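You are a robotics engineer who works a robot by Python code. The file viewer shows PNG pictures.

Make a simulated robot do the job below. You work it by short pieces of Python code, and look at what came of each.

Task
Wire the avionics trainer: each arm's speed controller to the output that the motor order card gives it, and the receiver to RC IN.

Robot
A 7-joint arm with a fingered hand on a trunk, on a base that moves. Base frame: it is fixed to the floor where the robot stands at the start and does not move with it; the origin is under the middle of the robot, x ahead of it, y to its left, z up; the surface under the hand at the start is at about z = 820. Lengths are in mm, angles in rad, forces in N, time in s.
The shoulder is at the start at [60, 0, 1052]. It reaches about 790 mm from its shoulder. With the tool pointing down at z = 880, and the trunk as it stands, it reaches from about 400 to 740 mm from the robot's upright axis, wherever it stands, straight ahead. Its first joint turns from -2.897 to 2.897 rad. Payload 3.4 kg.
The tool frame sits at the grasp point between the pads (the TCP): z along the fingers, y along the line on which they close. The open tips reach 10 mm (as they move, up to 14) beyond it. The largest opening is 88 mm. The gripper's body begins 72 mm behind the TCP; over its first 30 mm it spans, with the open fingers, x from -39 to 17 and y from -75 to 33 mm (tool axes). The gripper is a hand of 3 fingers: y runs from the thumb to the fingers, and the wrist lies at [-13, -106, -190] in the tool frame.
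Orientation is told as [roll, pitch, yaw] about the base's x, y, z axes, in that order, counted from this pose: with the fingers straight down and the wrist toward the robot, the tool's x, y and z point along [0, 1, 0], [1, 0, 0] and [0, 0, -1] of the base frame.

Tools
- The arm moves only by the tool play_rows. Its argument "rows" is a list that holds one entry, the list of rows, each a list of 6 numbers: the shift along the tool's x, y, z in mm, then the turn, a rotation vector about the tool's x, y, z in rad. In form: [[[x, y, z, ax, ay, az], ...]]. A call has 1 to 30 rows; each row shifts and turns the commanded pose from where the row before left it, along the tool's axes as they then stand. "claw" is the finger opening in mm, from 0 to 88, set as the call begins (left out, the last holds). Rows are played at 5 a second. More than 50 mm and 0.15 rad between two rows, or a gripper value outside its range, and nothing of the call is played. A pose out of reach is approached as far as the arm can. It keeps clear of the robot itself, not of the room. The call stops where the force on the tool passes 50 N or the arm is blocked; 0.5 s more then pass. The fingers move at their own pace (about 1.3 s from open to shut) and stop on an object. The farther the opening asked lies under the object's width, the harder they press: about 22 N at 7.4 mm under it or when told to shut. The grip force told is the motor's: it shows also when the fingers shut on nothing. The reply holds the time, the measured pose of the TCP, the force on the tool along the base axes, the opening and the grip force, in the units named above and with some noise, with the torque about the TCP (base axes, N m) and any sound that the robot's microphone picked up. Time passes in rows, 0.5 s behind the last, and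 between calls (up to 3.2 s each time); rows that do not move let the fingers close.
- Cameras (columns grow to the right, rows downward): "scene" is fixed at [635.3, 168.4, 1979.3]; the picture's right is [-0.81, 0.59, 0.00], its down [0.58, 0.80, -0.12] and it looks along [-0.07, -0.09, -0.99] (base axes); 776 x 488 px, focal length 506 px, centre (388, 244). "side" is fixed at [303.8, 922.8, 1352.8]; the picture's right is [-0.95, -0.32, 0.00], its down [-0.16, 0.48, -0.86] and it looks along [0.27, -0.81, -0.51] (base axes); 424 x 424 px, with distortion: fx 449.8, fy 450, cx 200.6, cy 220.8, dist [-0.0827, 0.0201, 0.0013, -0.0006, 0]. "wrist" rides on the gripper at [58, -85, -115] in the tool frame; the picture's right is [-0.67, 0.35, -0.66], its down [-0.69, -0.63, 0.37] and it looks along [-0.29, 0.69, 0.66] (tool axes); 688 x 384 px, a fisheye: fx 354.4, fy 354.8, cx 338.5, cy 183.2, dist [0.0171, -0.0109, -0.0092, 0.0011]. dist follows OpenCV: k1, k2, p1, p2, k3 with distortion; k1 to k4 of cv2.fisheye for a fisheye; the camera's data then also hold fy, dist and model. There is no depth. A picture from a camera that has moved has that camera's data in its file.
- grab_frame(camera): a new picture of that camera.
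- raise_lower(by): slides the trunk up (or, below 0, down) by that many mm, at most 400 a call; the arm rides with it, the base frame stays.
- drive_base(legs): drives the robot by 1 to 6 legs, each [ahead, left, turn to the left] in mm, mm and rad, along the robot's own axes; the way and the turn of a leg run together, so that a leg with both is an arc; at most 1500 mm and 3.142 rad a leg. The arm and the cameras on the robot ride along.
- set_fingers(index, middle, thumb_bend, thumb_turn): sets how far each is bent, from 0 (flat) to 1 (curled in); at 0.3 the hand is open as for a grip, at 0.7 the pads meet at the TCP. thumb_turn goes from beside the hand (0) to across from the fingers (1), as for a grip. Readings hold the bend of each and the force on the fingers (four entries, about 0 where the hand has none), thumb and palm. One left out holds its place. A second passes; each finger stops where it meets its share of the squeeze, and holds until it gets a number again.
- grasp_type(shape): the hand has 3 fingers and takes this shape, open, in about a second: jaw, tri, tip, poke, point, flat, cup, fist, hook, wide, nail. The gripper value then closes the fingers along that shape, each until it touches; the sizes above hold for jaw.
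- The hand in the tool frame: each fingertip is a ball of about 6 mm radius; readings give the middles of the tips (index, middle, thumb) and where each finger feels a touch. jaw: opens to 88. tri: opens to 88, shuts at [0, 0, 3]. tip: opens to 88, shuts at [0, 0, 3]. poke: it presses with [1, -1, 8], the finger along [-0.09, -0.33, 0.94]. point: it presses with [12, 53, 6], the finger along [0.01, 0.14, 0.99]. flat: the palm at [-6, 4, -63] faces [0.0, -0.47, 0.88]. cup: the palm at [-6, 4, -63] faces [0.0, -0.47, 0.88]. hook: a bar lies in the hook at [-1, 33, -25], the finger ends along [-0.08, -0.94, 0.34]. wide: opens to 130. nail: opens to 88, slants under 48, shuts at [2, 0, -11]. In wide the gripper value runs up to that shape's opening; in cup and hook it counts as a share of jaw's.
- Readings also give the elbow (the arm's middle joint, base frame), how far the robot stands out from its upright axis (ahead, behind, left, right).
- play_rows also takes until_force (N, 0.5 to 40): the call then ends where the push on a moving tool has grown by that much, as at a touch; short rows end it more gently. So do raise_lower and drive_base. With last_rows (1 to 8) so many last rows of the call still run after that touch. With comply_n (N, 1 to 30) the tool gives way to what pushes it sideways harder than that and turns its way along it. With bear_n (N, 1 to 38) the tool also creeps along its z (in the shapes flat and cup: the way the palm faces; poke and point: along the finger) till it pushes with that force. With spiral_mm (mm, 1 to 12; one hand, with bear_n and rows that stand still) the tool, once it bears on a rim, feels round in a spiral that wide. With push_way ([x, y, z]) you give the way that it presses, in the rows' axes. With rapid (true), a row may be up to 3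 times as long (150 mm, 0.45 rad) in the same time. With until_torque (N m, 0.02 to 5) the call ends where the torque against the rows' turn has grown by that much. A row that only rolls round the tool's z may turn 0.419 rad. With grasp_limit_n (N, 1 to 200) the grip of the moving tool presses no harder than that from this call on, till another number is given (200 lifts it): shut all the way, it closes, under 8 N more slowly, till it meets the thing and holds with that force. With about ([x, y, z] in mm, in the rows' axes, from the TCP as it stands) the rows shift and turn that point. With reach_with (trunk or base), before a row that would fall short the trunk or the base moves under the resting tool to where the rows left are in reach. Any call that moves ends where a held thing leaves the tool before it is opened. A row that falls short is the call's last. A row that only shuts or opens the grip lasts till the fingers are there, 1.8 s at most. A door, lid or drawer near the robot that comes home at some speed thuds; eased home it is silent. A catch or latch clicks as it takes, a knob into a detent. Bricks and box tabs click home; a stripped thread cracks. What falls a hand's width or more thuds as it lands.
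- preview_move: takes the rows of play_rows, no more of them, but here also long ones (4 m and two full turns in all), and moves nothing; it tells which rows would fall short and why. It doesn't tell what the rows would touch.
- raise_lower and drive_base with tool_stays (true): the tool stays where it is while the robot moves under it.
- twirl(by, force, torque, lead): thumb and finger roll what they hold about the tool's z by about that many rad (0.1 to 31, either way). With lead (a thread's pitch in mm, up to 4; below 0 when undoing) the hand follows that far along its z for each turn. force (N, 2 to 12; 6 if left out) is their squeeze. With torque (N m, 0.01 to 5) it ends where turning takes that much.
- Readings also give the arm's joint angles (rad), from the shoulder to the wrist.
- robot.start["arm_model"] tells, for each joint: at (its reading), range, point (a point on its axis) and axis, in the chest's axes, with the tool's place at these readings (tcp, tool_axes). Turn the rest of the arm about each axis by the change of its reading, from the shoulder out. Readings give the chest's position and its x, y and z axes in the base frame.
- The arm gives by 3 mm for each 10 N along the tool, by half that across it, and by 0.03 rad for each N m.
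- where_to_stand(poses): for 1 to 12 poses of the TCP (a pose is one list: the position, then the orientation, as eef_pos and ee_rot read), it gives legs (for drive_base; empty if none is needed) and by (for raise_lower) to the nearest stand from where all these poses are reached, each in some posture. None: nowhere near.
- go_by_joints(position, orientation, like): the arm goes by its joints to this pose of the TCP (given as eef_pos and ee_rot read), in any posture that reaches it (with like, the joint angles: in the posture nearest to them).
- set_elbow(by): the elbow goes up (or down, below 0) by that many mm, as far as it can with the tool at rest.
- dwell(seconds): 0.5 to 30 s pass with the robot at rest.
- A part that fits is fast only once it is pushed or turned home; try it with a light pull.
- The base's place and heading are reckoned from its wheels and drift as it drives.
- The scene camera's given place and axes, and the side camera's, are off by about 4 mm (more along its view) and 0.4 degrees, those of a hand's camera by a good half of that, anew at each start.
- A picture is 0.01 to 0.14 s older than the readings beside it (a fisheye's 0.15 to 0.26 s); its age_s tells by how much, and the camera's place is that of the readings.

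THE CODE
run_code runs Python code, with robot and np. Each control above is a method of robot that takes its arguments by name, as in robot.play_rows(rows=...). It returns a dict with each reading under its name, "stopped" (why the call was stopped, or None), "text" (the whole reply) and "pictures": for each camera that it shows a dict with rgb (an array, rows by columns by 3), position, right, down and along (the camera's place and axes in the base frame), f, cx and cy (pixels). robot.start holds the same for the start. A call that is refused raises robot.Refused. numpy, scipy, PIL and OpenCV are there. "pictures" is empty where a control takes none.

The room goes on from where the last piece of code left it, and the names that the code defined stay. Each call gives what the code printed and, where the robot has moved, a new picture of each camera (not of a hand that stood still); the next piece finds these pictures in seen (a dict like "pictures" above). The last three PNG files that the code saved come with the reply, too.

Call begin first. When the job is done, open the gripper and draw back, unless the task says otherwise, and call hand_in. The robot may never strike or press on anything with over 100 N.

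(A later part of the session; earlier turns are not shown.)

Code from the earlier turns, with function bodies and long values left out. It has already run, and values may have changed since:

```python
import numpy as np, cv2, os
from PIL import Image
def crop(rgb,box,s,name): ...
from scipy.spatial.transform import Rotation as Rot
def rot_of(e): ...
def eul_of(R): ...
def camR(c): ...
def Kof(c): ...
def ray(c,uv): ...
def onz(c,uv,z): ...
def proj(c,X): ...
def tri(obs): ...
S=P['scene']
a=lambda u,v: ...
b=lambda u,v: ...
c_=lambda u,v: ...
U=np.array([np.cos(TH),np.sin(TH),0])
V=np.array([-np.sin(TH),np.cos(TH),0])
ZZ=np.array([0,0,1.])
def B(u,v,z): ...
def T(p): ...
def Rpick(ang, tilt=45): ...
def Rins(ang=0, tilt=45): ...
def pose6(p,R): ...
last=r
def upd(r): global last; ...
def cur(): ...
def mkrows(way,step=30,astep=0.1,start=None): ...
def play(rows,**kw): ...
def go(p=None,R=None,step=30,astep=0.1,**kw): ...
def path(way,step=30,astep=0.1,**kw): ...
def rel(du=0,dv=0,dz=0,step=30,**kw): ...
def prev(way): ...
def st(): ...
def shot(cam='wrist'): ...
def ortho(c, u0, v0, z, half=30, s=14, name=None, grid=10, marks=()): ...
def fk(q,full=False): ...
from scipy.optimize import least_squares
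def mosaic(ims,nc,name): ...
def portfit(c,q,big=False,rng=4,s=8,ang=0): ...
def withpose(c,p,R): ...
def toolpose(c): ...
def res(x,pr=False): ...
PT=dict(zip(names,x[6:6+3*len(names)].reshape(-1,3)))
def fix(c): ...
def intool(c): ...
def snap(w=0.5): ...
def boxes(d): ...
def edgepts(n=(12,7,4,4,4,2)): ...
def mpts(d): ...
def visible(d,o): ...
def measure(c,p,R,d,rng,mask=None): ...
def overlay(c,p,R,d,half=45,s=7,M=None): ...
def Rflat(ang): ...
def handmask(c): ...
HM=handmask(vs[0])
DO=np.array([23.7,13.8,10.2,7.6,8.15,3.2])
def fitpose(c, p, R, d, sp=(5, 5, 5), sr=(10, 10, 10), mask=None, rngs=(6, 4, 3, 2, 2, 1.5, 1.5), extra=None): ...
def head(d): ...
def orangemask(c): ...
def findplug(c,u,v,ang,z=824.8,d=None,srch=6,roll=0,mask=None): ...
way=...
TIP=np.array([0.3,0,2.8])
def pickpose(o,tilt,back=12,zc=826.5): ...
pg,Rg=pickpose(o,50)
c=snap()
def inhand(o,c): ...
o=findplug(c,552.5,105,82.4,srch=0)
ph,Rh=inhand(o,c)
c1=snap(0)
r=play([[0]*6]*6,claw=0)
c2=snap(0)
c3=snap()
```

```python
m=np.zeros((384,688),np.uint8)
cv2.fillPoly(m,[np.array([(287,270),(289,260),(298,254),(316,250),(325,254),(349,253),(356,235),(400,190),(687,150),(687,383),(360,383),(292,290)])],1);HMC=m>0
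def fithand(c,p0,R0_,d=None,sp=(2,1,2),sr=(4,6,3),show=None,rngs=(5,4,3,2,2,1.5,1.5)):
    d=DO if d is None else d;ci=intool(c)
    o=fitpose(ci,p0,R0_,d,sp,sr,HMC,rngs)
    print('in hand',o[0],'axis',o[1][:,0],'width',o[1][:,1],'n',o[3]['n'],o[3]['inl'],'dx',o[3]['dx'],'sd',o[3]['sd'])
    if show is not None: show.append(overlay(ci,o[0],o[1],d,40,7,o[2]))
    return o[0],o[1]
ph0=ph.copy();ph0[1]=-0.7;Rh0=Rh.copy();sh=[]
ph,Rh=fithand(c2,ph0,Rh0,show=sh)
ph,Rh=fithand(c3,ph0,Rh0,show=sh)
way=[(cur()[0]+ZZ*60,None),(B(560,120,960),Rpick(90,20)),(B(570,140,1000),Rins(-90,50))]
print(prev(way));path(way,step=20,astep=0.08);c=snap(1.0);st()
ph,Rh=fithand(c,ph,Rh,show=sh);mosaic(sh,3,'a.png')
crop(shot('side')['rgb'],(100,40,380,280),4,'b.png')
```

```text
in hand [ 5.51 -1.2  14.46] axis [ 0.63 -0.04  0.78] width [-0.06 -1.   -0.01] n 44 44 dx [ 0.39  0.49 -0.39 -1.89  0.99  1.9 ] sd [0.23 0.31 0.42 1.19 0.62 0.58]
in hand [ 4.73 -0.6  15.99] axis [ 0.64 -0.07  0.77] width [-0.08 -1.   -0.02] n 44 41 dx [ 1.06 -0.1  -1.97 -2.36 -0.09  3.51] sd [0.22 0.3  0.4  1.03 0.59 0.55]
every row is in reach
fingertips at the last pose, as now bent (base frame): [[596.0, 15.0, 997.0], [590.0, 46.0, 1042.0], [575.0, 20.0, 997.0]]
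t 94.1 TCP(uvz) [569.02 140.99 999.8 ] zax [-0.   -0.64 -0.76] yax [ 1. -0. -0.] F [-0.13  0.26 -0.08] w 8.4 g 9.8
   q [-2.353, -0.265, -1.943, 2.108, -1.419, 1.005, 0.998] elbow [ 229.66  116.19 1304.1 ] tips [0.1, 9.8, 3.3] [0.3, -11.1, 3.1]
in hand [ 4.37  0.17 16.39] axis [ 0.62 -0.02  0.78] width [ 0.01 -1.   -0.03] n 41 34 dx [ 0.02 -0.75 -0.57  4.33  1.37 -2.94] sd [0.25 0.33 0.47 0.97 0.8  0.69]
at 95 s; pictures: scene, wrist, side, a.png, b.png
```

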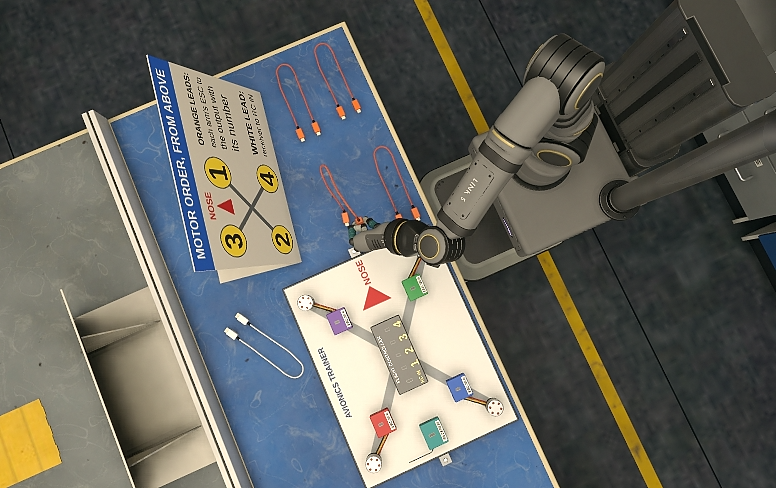

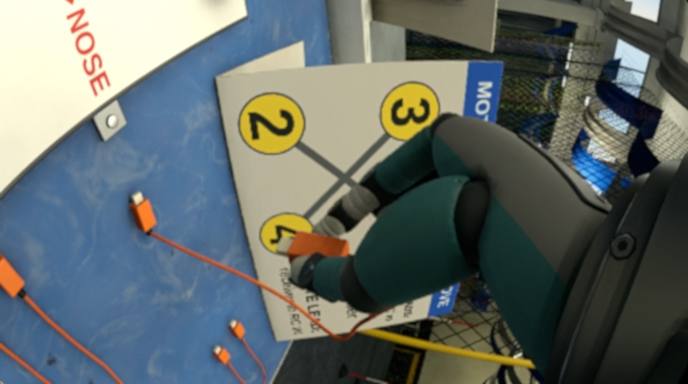

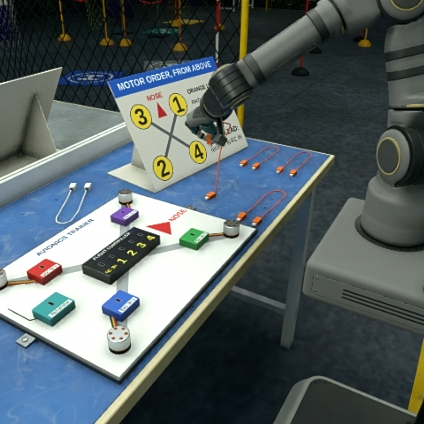

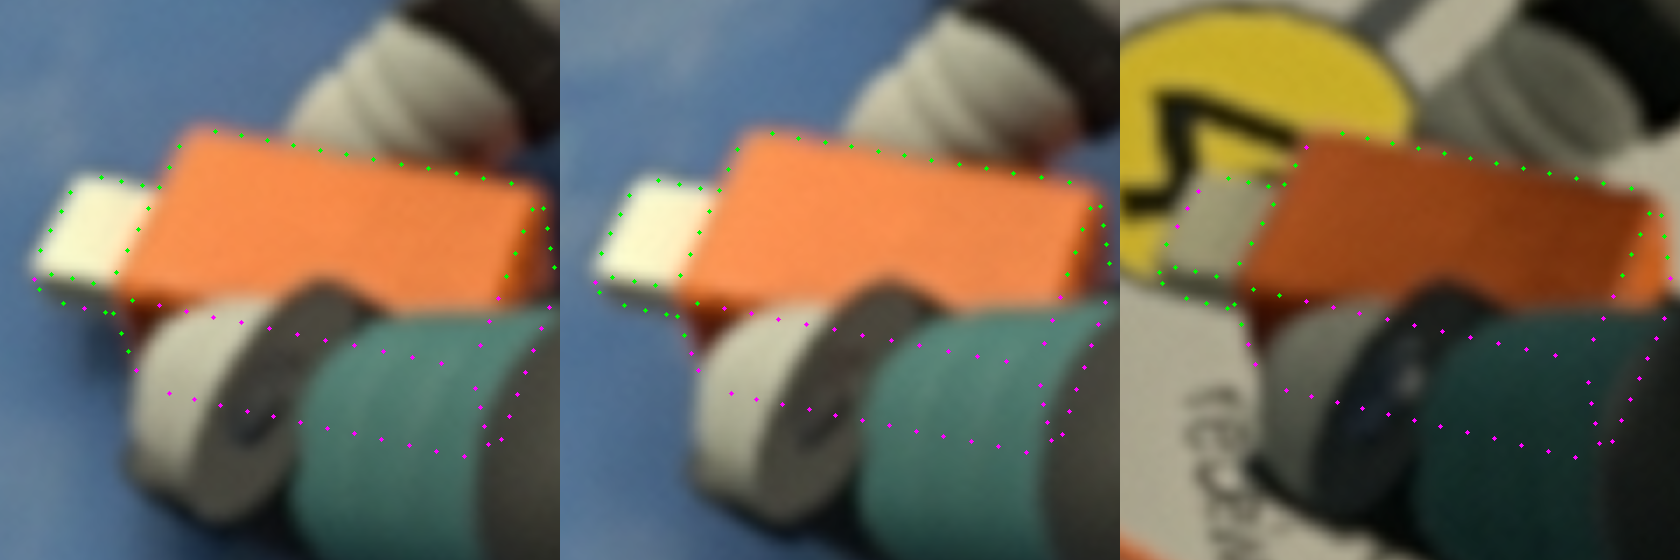

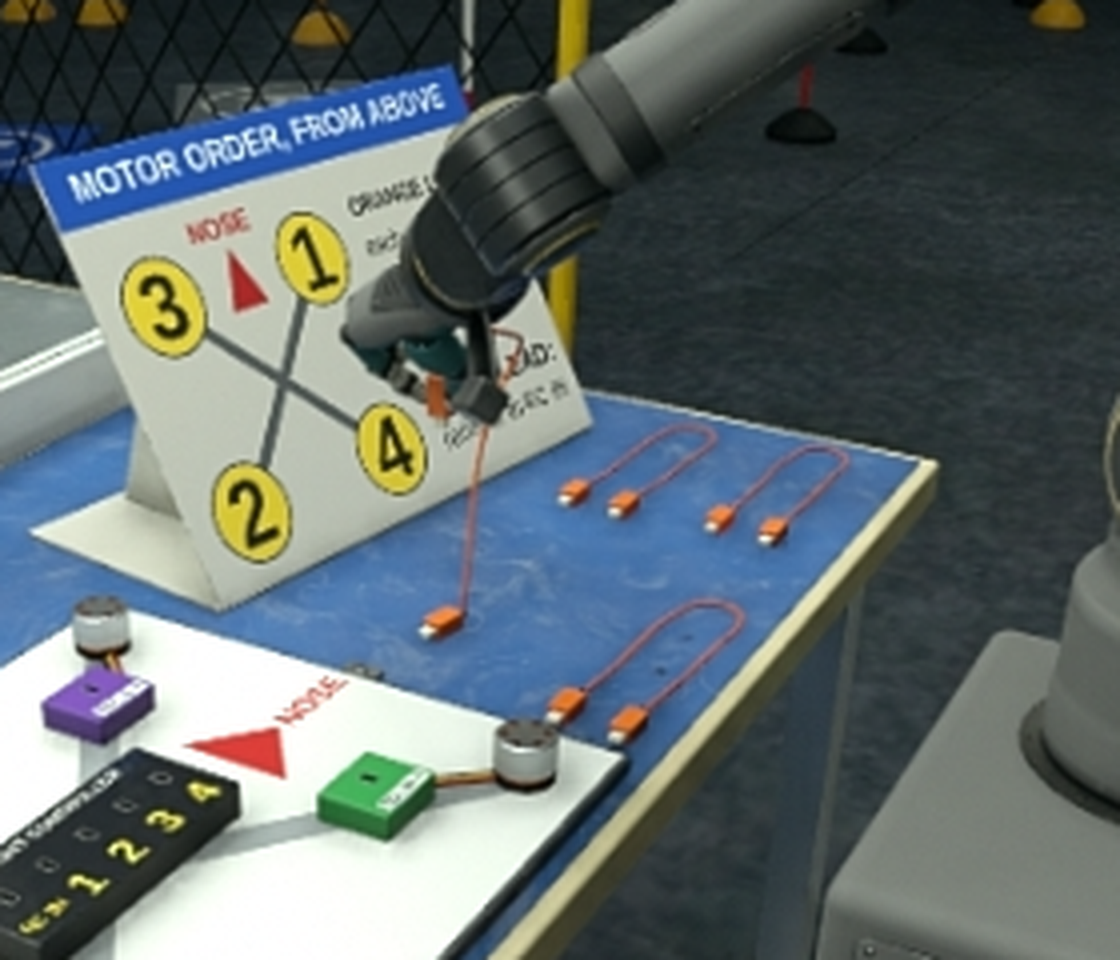

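```python
ph,Rh=fithand(c2,ph0,Rh0,sp=(3,3,.3),sr=(1,.7,4))
ph,Rh=fithand(c3,ph,Rh,sp=(2,2,.15),sr=(1,2,2))
r=upd(robot.drive_base(legs=[[0,120,0]],tool_stays=True));st()
PANG=0.1
def Rplug(side=-90):
    # plug frame when it points down; its upper face (as it lay) looks along heading side
    a=np.radians(side+PANG);n=np.cos(a)*U+np.sin(a)*V;return np.array([-ZZ,np.cross(n,-ZZ),n]).T
def toolfor(tip,side=-90,d=None):
    d=DO if d is None else d
    R=Rplug(side)@Rh.T;return np.array(tip)-R@(ph+d[3]*Rh[:,0]),R
def tipnow(c,d=None):
    d=DO if d is None else d
    p,R=c['tool'];return T(p+R@(ph+d[3]*Rh[:,0]))
q=PT['purple']
way=[toolfor(B(q[0]-30,q[1]-50,930)),toolfor(B(q[0],q[1],880)),toolfor(B(q[0],q[1],q[2]+10))]
print(prev(way));path(way,step=15);c=snap();st()
X,sc=portfit(c,q,rng=6);print('port',X,sc,'tip',tipnow(c))
sh=[];fithand(c,ph,Rh,sp=(2,2,.15),sr=(1,3,2),show=sh);mosaic(sh,1,'a.png')
crop(shot('side')['rgb'],(40,100,300,280),4,'b.png')
```

```text
in hand [ 5.66 -1.44 14.18] axis [ 0.63 -0.05  0.77] width [-0.04 -1.   -0.03] n 43 39 dx [ 0.27  0.74 -0.09 -0.59  0.42  2.41] sd [0.14 0.19 0.25 0.71 0.47 0.48]
in hand [ 5.49 -1.91 14.1 ] axis [ 0.62 -0.04  0.79] width [-0.05 -1.   -0.02] n 42 36 dx [-0.14  0.48 -0.07 -0.6   1.19 -0.41] sd [0.1  0.12 0.15 0.71 0.58 0.53]
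t 97.7 TCP(uvz) [568.61 144.38 999.3 ] zax [ 0.   -0.64 -0.77] yax [ 1.  0. -0.] F [-0.5   0.41  0.7 ] w 8.5 g 9.4
   q [-2.016, -0.103, -2.033, 2.178, -1.433, 0.597, 0.843] elbow [ 195.79  246.7  1316.  ] tips [0.1, 9.8, 3.3] [0.1, -11.1, 2.6]
would fall short: row 2, 3, 4 (row 2: joint 3, 5 at its end (1 is at the shoulder); short by 29.0 mm and 0.593 rad; no clear posture reaches the last pose from here; it does with the base 200.0 mm ahead and 0.0 to the left; with reach_with the robot looks for a place from which the rows are in reach)
fingertips at the last pose, as now bent (base frame): [[736.0, 148.0, 881.0], [743.0, 119.0, 926.0], [756.0, 143.0, 879.0]]
t 105.8 TCP(uvz) [649.91 230.36 961.4 ] zax [ 0.31  0.53 -0.79] yax [-0.85  0.53  0.02] F [-0.07  0.25 -0.36] w 7.9 g 9.5
   q [-2.576, -1.454, -1.611, 0.415, -0.618, 2.012, -2.704] elbow [ 385.91  162.69 1085.  ] tips [0.3, 9.0, 3.5] [0.3, -12.8, 2.4]
port [704.74 302.29 850.15] 0.687798023223877 tip [654.85 233.07 938.92]
in hand [ 5.54 -1.73 14.2 ] axis [ 0.67 -0.02  0.74] width [-0.03 -1.    0.  ] n 40 31 dx [ 0.1  -0.18 -0.02 -0.14 -4.15 -1.43] sd [0.11 0.14 0.15 0.93 0.67 0.57]
at 106 s; pictures: scene, wrist, side, a.png, b.png
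```

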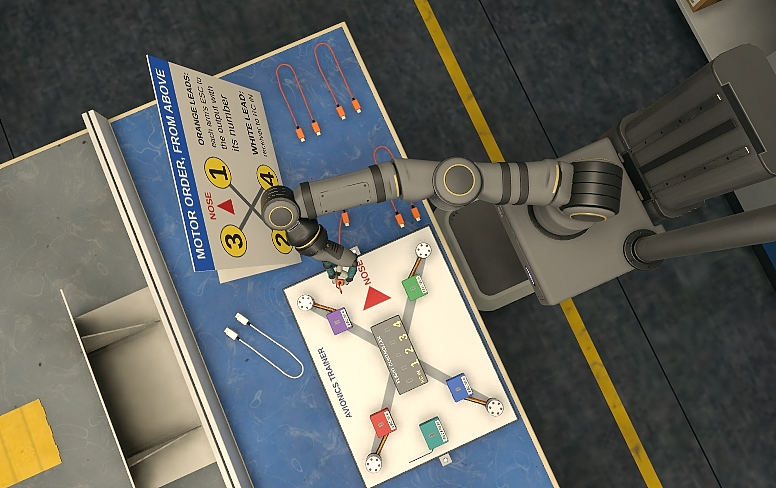

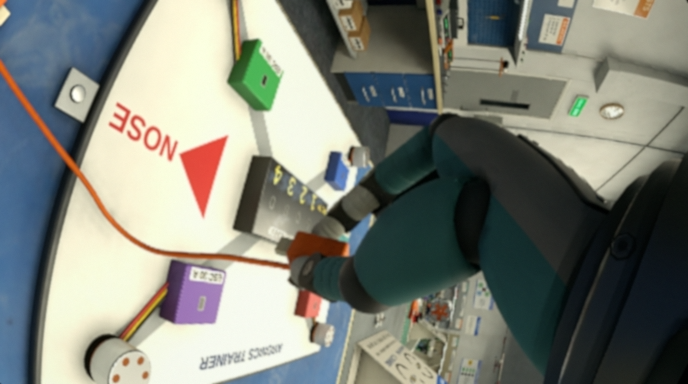

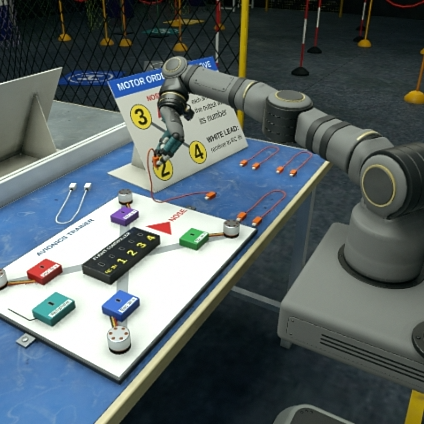

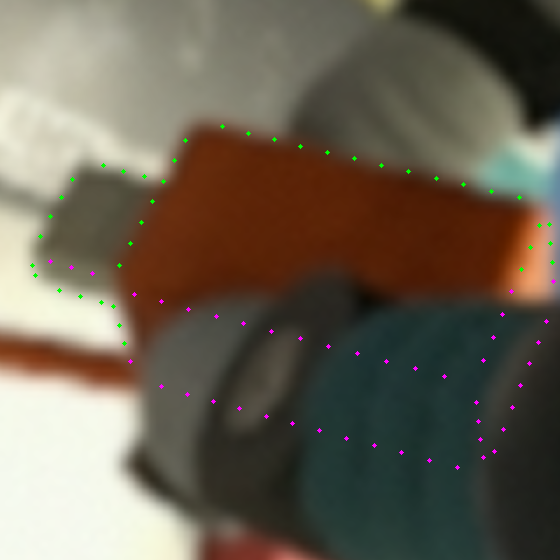

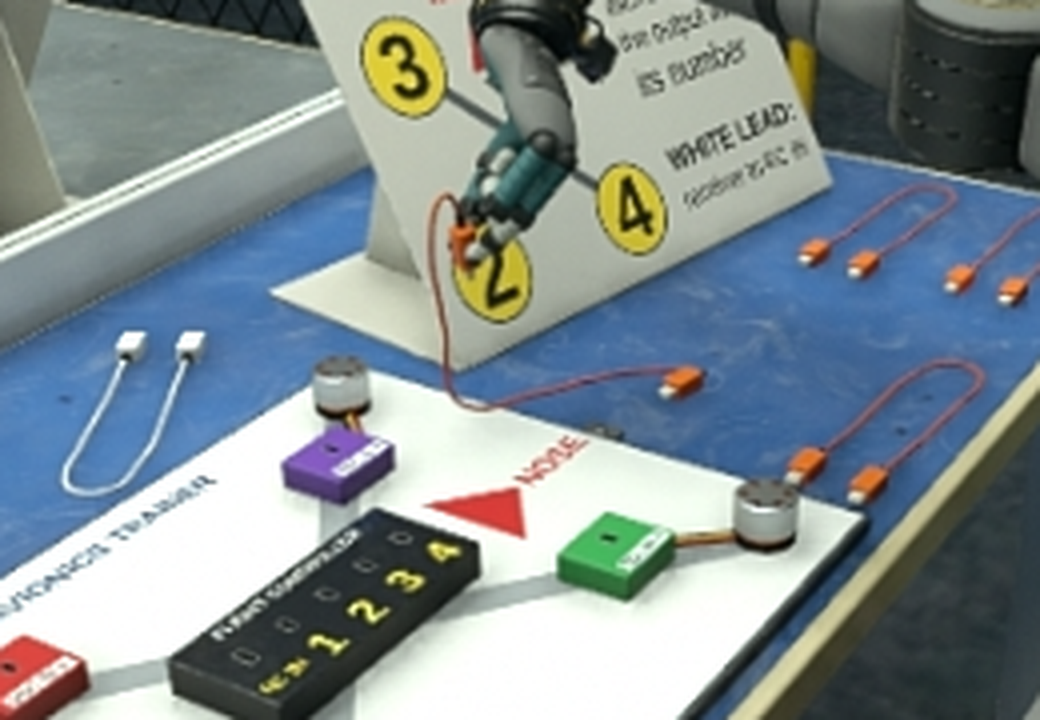

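```python
def safe(way,**kw):
    t=prev(way)
    if not t.startswith('every'):
        raise RuntimeError(t)
    return path(way,**kw)
def toolfor(tip,side=90,d=None):
    d=DO if d is None else d
    R=Rplug(side)@Rh.T;return np.array(tip)-R@(ph+d[3]*Rh[:,0]),R
p,R=toolfor(B(q[0],q[1],q[2]+10));print(T(p),T(R[:,2]),T(R[:,1]))
way=[(B(630,240,970),Rins(40,50)),(B(630,240,970),Rins(-20,50)),(B(640,250,960),Rins(-90,50))]
safe(way,step=15,astep=0.08);st()
d0=np.abs(shot('scene')['rgb'].astype(int)-S['rgb'].astype(int)).max(2)
Image.fromarray(np.clip(d0*3,0,255).astype(np.uint8)).save('a.png')
```

```text
[701.23 305.62 882.3 ] [ 0.02 -0.62 -0.79] [ 1.   -0.03  0.04]
t 113.7 TCP(uvz) [638.91 249.9  958.3 ] zax [ 0.   -0.64 -0.77] yax [ 1.  0. -0.] F [-0.56  0.7   0.5 ] w 9.2 g 9.6
   q [-2.531, -0.644, -2.112, 1.868, 1.442, -1.112, -2.138] elbow [ 305.3   198.51 1251.4 ] tips [0.3, 9.0, 3.5] [0.6, -12.0, 3.2]
at 114 s; pictures: scene, wrist, side, a.png
```

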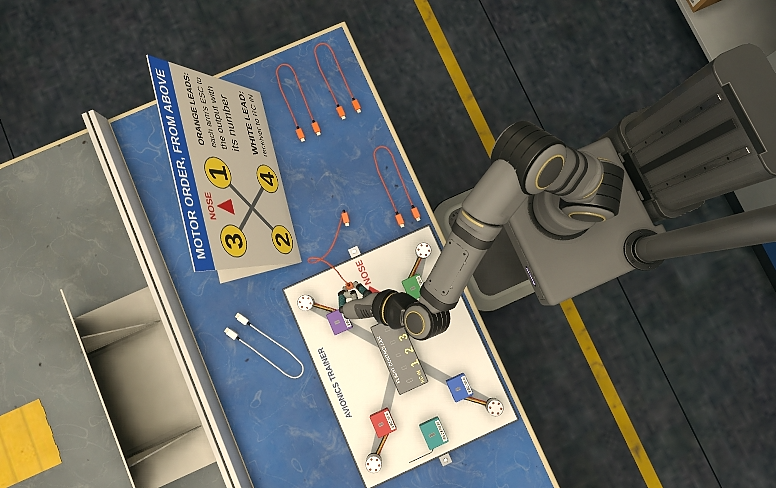

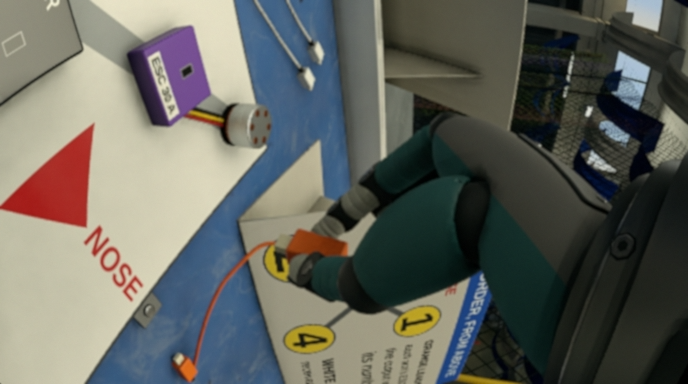

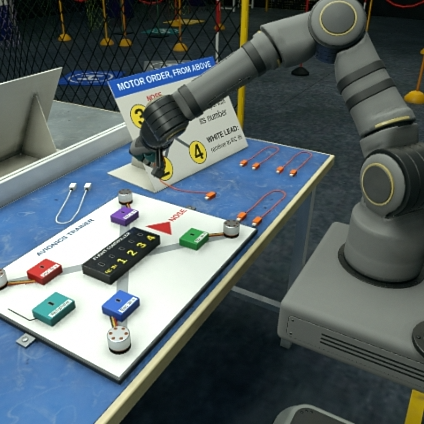

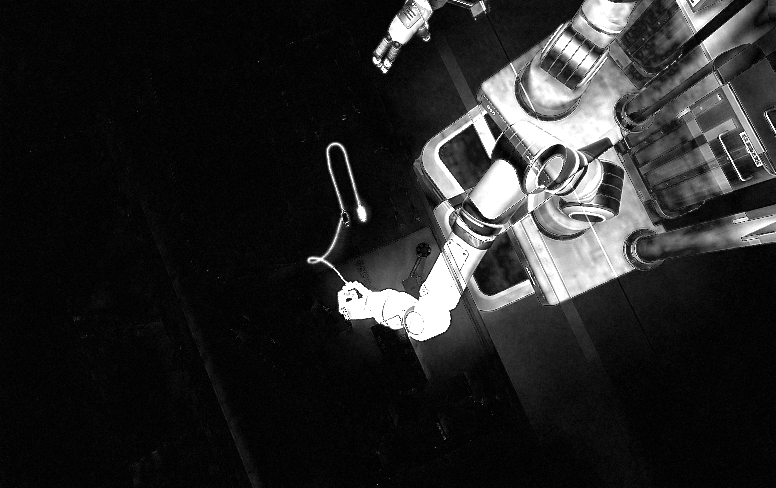

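```python
q=np.array([704,302,850.6])
way=[toolfor(B(q[0],q[1],890)),toolfor(B(q[0],q[1],q[2]+10))]
safe(way,step=15);c=snap();st()
X,sc=portfit(c,q,rng=6);print('port',X,sc,'tip',tipnow(c))
sh=[];fithand(c,ph,Rh,sp=(2,2,.15),sr=(1,3,2),show=sh);sh.append(ortho(c,*X,20,14));mosaic(sh,2,'a.png')
crop(shot('side')['rgb'],(40,100,300,280),4,'b.png')
```

```text
t 116.4 TCP(uvz) [706.89 304.73 884.9 ] zax [ 0.02 -0.62 -0.78] yax [ 1.   -0.03  0.04] F [-0.22 -0.1  -0.66] w 9.2 g 9.9
   q [-2.772, -1.152, -2.082, 1.473, 1.114, -1.332, -2.11] elbow [ 390.71  210.33 1147.9 ] tips [0.3, 9.0, 3.5] [0.6, -12.0, 3.2]
port [699.35 303.74 850.6 ] 0.7916399240493774 tip [705.13 300.9  863.42]
in hand [ 6.07 -2.05 14.74] axis [ 0.66 -0.04  0.75] width [-0.05 -1.   -0.02] n 30 21 dx [ 0.86  0.1   0.06  0.11 -2.96 -0.05] sd [0.13 0.14 0.14 0.95 0.89 0.71]
at 116 s; pictures: scene, wrist, side, a.png, b.png
```

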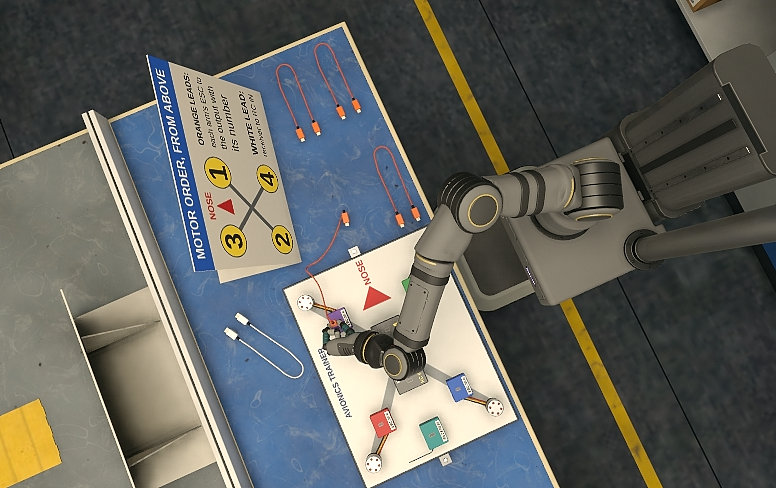

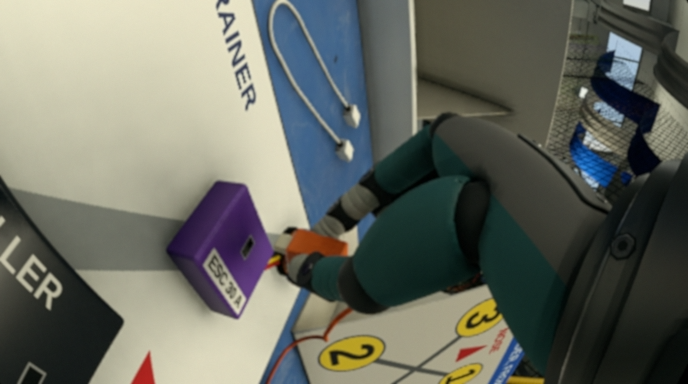

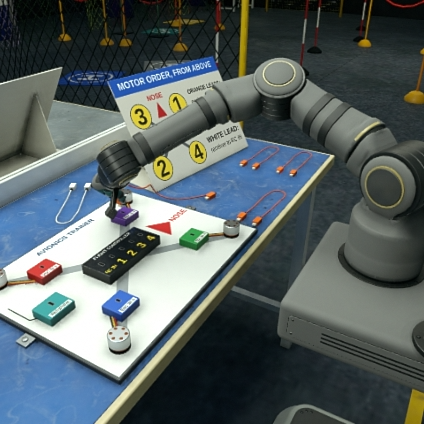

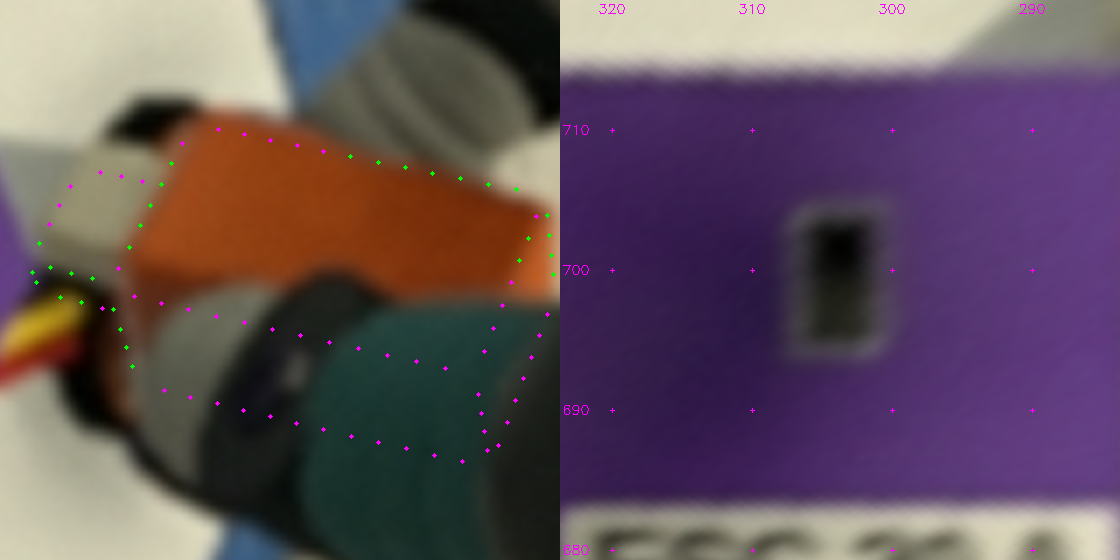

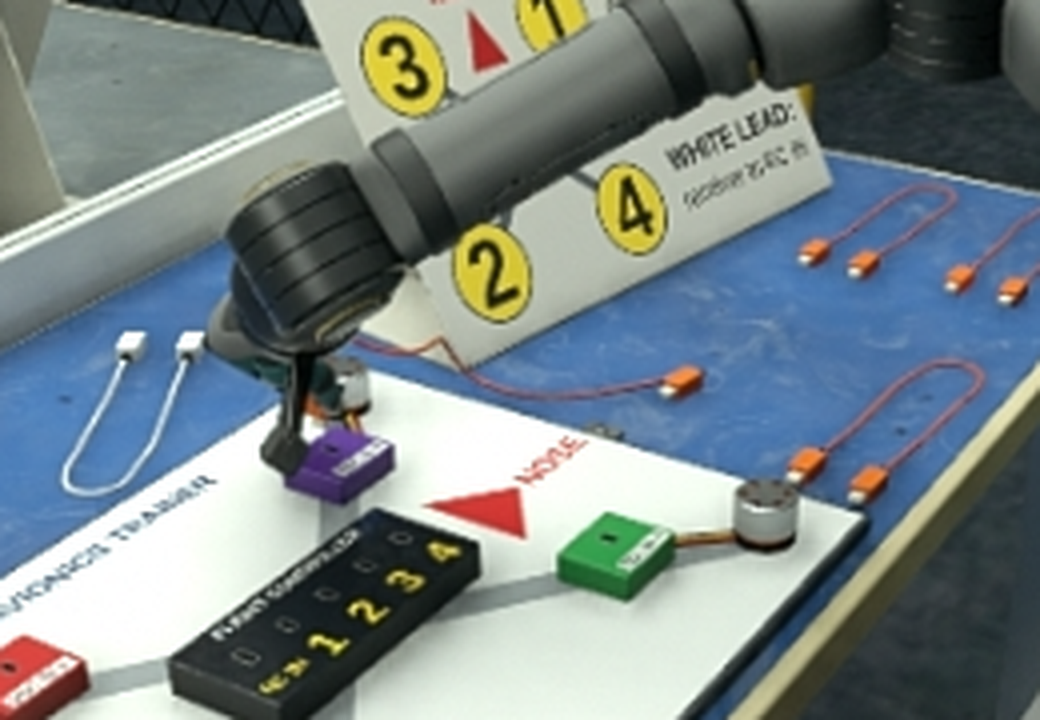

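```python
PIN=np.array([0.3,-0.9,2.9])
def fithand(c,d=None,span=12,show=None,sy=3,pr=True,g=None):
    # the pinched spot of the plug (G, plug frame) stays at the pinch; the plug may pivot there
    d=DO if d is None else d;ci=intool(c);best=None;g=G if g is None else g
    for a in np.arange(-span,span+.1,4):
        Ra=Rot.from_euler('y',a,degrees=True).as_matrix()@Rh
        def ex(pp,RR): return np.r_[(RR.T@(PIN-pp)-g)/[.8,.5,.3],(RR[:,1]@np.array([1,0,0]))/np.radians(2),(RR[:,1]@np.array([0,0,1]))/np.radians(2)]
        o=fitpose(ci,PIN-Ra@g,Ra,d,(5,5,5),(5,8,5),HMC,(4,3,2,1.5,1.5),ex)
        sc=o[3]['inl']-0.3*np.sum(ex(o[0],o[1])**2)
        if best is None or sc>best[0]: best=(sc,o)
    o=best[1];ax=o[1][:,0]
    if pr: print('in hand',o[0],'pivot %.1f'%np.degrees(np.arctan2(ax[2],ax[0])),'axis y %.3f'%ax[1],'width',o[1][:,1],'n',o[3]['n'],o[3]['inl'],'g',o[1].T@(PIN-o[0]))
    if show is not None: show.append(overlay(ci,o[0],o[1],d,40,7,o[2]))
    return o[0],o[1]
G=Rh.T@(PIN-ph);print(G)
sh=[]
fithand(c3,show=sh);fithand(c,show=sh)
rel(du=-5.5,dv=2.5,dz=-7,step=5);c=snap()
ph,Rh=fithand(c,show=sh);X,sc=portfit(c,X,rng=3);print('port',X,sc,'tip',tipnow(c),'axis',T(c['tool'][1]@Rh[:,0]));mosaic(sh,3,'a.png')
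```

```text
[-12.05  -0.58   2.82]
in hand [ 5.39 -1.75 14.31] pivot 52.3 axis y -0.036 width [-0.05 -1.   -0.01] n 42 37 g [-12.16  -0.51   2.94]
in hand [ 8.31 -2.01 12.54] pivot 37.9 axis y -0.051 width [-0.04 -1.   -0.03] n 39 30 g [-12.28  -0.49   2.69]
in hand [ 7.04 -1.01 13.48] pivot 44.4 axis y 0.008 width [ 0.01 -1.   -0.  ] n 39 25 g [-12.22  -0.17   2.84]
port [700.69 303.19 850.6 ] 0.5792757868766785 tip [701.79 306.21 855.81] axis [ 0.06  0.12 -0.99]
at 118 s; pictures: scene, wrist, side, a.png
```

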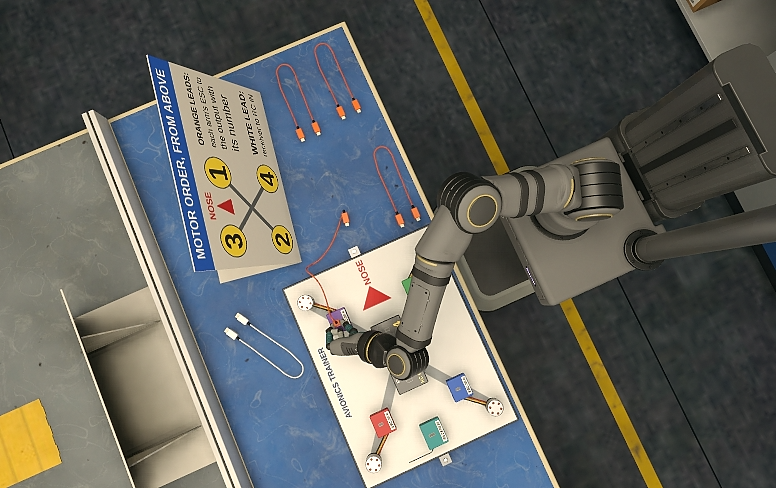

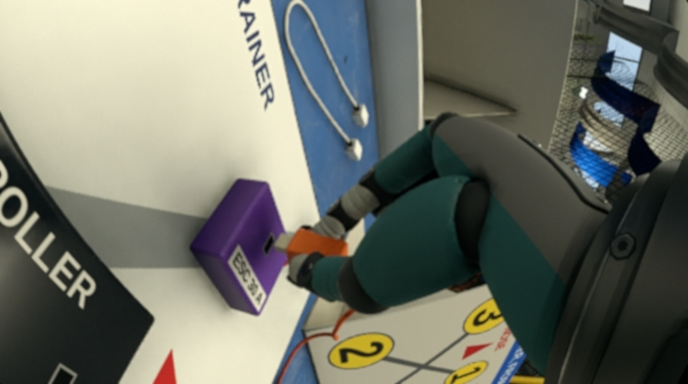

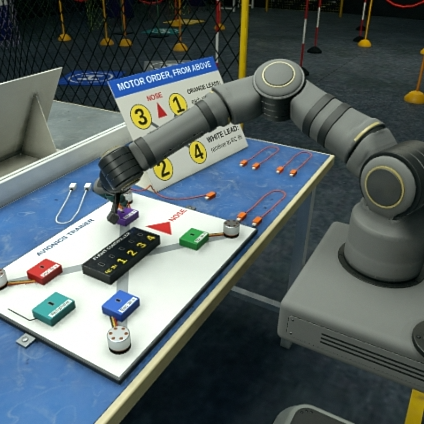

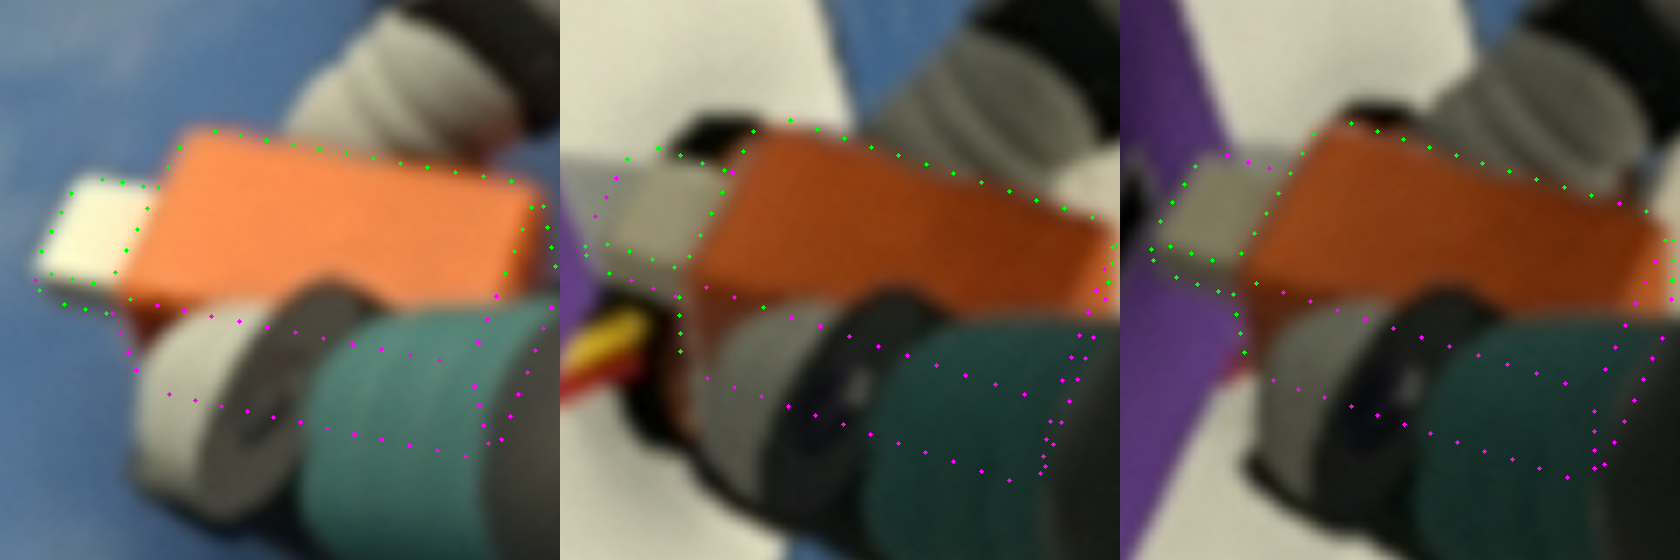

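```python
def zoom(c,u0=(285,243),half=(45,35),s=12,marks=(),gam=0.75):
    A=np.array([[s,0,(half[0]-u0[0])*s],[0,s,(half[1]-u0[1])*s]],float)
    im=cv2.warpAffine(c['rgb'],A,(2*half[0]*s,2*half[1]*s),flags=cv2.INTER_CUBIC)
    im=(255*(im/255.)**gam).astype(np.uint8)
    for uv,col in marks: cv2.circle(im,tuple(int(round(k)) for k in np.array(uv)*s+A[:,2]),3,col,-1)
    return im
def tipmarks(c,d=None):
    d=DO if d is None else d
    return [(proj(intool(c),ph+Rh@np.array([x,sy*d[4]/2,sz*d[5]/2])),(0,255,0)) for x in(d[3],) for sy in(-1,1) for sz in(-1,1)]
def portmarks(c,X,big=False):
    hu=6.6 if big else 5
    return [(proj(c,B(X[0]+a*hu,X[1]+b*3,X[2])),(255,0,0)) for a in(-1,1) for b in(-1,1)]
Rh=Rot.from_rotvec(Rh[:,2]*0.035).as_matrix()@Rh; ph=PIN-Rh@G; print(Rh[:,0],ph)
p,R=toolfor(B(X[0],X[1],X[2]+3.5));safe([(p,R)],step=4,astep=0.04);c=snap();st()
sh=[];ph,Rh=fithand(c,show=sh);X,sc=portfit(c,X,rng=3);print('port',X,sc,'tip',tipnow(c),'axis',T(c['tool'][1]@Rh[:,0]));mosaic(sh,1,'a.png')
mosaic([zoom(c,marks=tipmarks(c)+portmarks(c,X))],1,'b.png')
```

```text
[ 0.71 -0.03  0.7 ] [ 6.93 -1.83 13.32]
t 119.5 TCP(uvz) [701.86 308.67 873.4 ] zax [ 0.03 -0.71 -0.7 ] yax [1.   0.02 0.03] F [ 0.05 -0.01 -0.32] w 9.0 g 9.9
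   q [-2.836, -1.173, -2.142, 1.473, 1.061, -1.377, -2.135] elbow [ 391.48  227.36 1138.9 ] tips [0.3, 9.0, 3.5] [0.6, -12.0, 3.2]
in hand [ 6.89 -1.87 12.87] pivot 43.3 axis y -0.013 width [ 0.04 -1.   -0.06] n 41 36 g [-11.65  -0.64   2.79]
port [699.02 304.24 850.6 ] 0.47542381286621094 tip [700.69 305.3  853.02] axis [ 0.02  0.03 -1.  ]
at 119 s; pictures: scene, wrist, side, a.png, b.png
```

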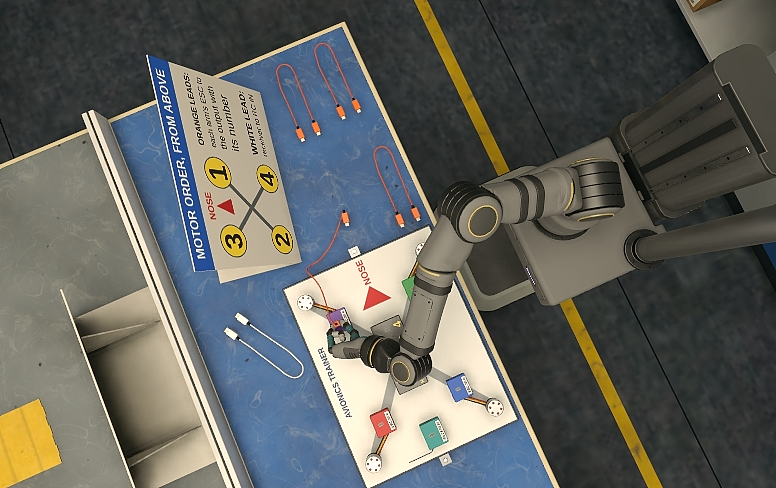

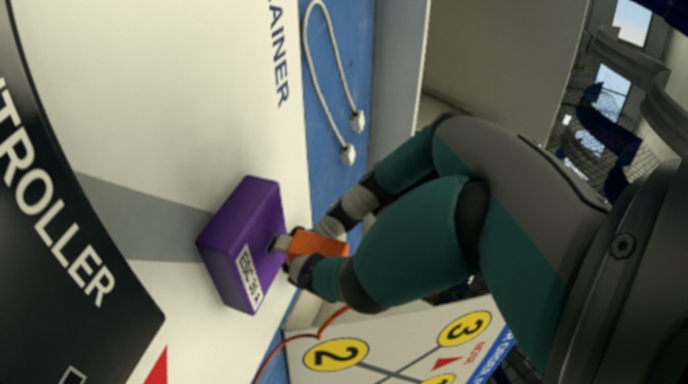

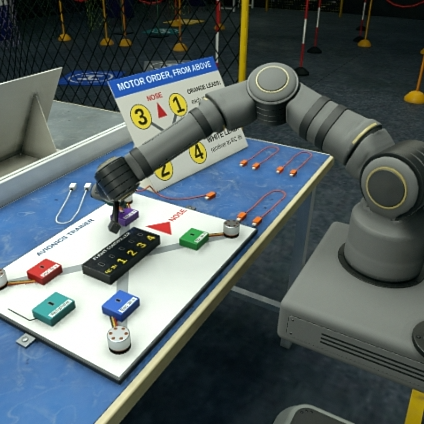

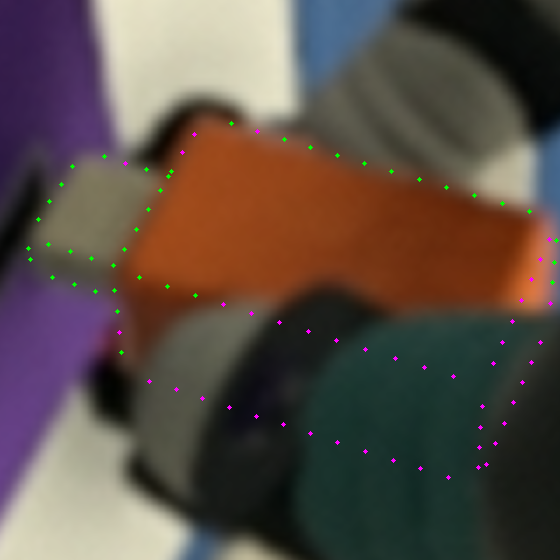

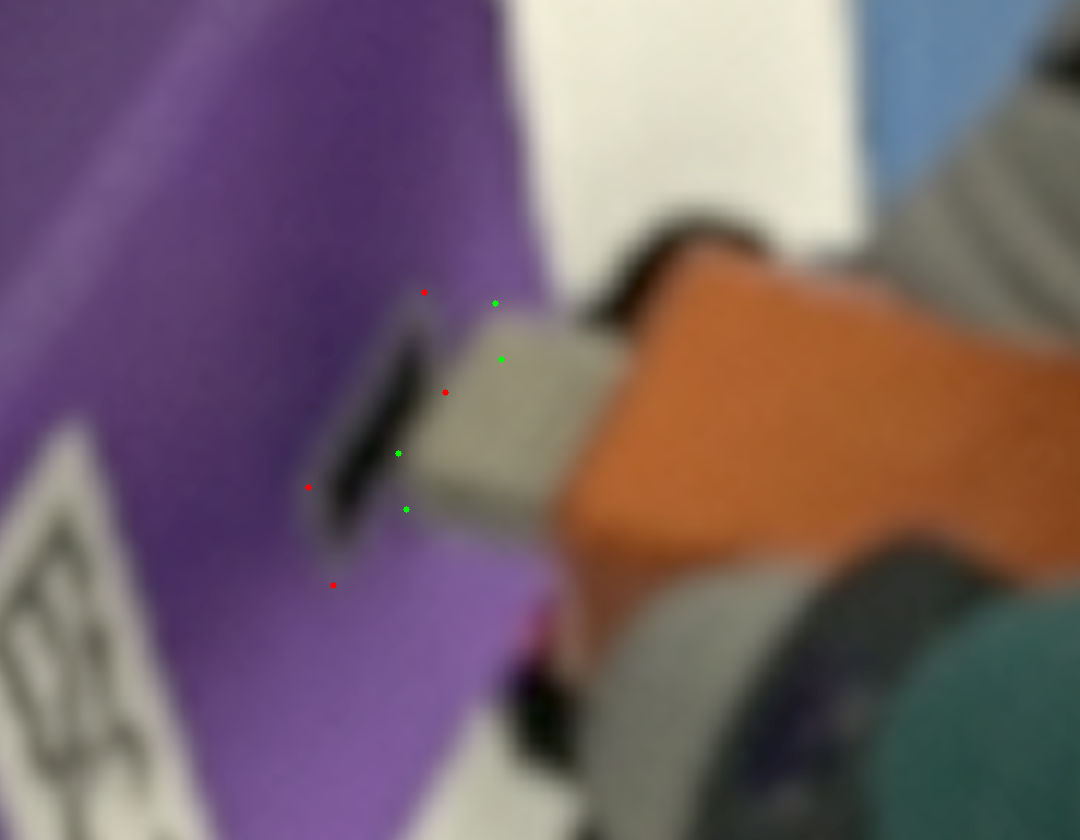

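```python
def shift(du,dv,dz,n=1,hold=0,**kw):
    R=cur()[1];d=R.T@B(du,dv,dz)/n
    return play([[float(k) for k in d]+[0,0,0]]*n+[[0]*6]*hold,**kw)
shift(-1.6,-1.1,0);c=snap()
X,sc=portfit(c,X,rng=3);print('port',X,sc,'tip',tipnow(c));z1=zoom(c,s=8,marks=tipmarks(c)+portmarks(c,X))
r=shift(0,0,-7,n=14,until_force=2.5);print(r['text']);c=snap();st();print('tip',tipnow(c))
mosaic([z1,zoom(c,s=8,marks=tipmarks(c)+portmarks(c,X))],2,'b.png')
```

```text
port [700.26 301.87 850.6 ] 0.41083356738090515 tip [698.71 304.07 853.54]
STOPPED: stopped in row 14: the force on the tool changed by as much as was asked; the commanded pose now lies on the row's line, as far along as the tool got
clock: 123.8
eef_pos: [748.3, 155.5, 871.0]
ee_rot: [-0.791, -0.031, -0.192]
force: [1.2, -0.4, 2.2]
moment: [-0.02, -0.01, 0.02]
gripper_width: 9.4
grasp_force: 13.5
shape: tip
bend: [0.67, 1.0, 0.66, 1.0]
finger forces: [11.8, 0.0, 0.0, 0.1, 11.2, 0.0]
fingertips: [[4.5, 9.7, 3.1], [-6.9, -2.3, -49.5], [0.1, -10.5, 1.9]]
touch: [[2.6, 7.7, 2.3], -, [0.7, -7.6, 3.4]]
joint angles: [-2.834, -1.178, -2.145, 1.482, 1.054, -1.379, -2.124]
elbow: [435.2, 133.2, 1138.5]
joints allow a turn about the tool's z of: [0.349, -0.698]
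trunk travel left (down, up): [-531.0, 59.0]
robot x, y, heading: [146.2, 245.0, -0.21]
stands out: [644.0, 279.0, 277.0, 266.0]
chest position: [144.4, 246.1, 1059.1]
chest axes: [[0.9781, -0.2083, 0.0], [0.2083, 0.9781, -0.0006], [0.0001, 0.0006, 1.0]]
stopped in row 14: the force on the tool changed by as much as was asked; the commanded pose now lies on the row's line, as far along as the tool got
t 124.3 TCP(uvz) [698.57 308.28 871.2 ] zax [ 0.03 -0.71 -0.7 ] yax [1.   0.02 0.03] F [0.07 0.12 0.89] w 7.9 g 10.3
   q [-2.834, -1.178, -2.145, 1.482, 1.054, -1.379, -2.124] elbow [ 398.    220.77 1138.5 ] tips [0.9, 9.0, 3.0] [0.9, -11.3, 2.7]
tip [697.43 304.13 850.12]
at 124 s; pictures: scene, wrist, side, b.png
```

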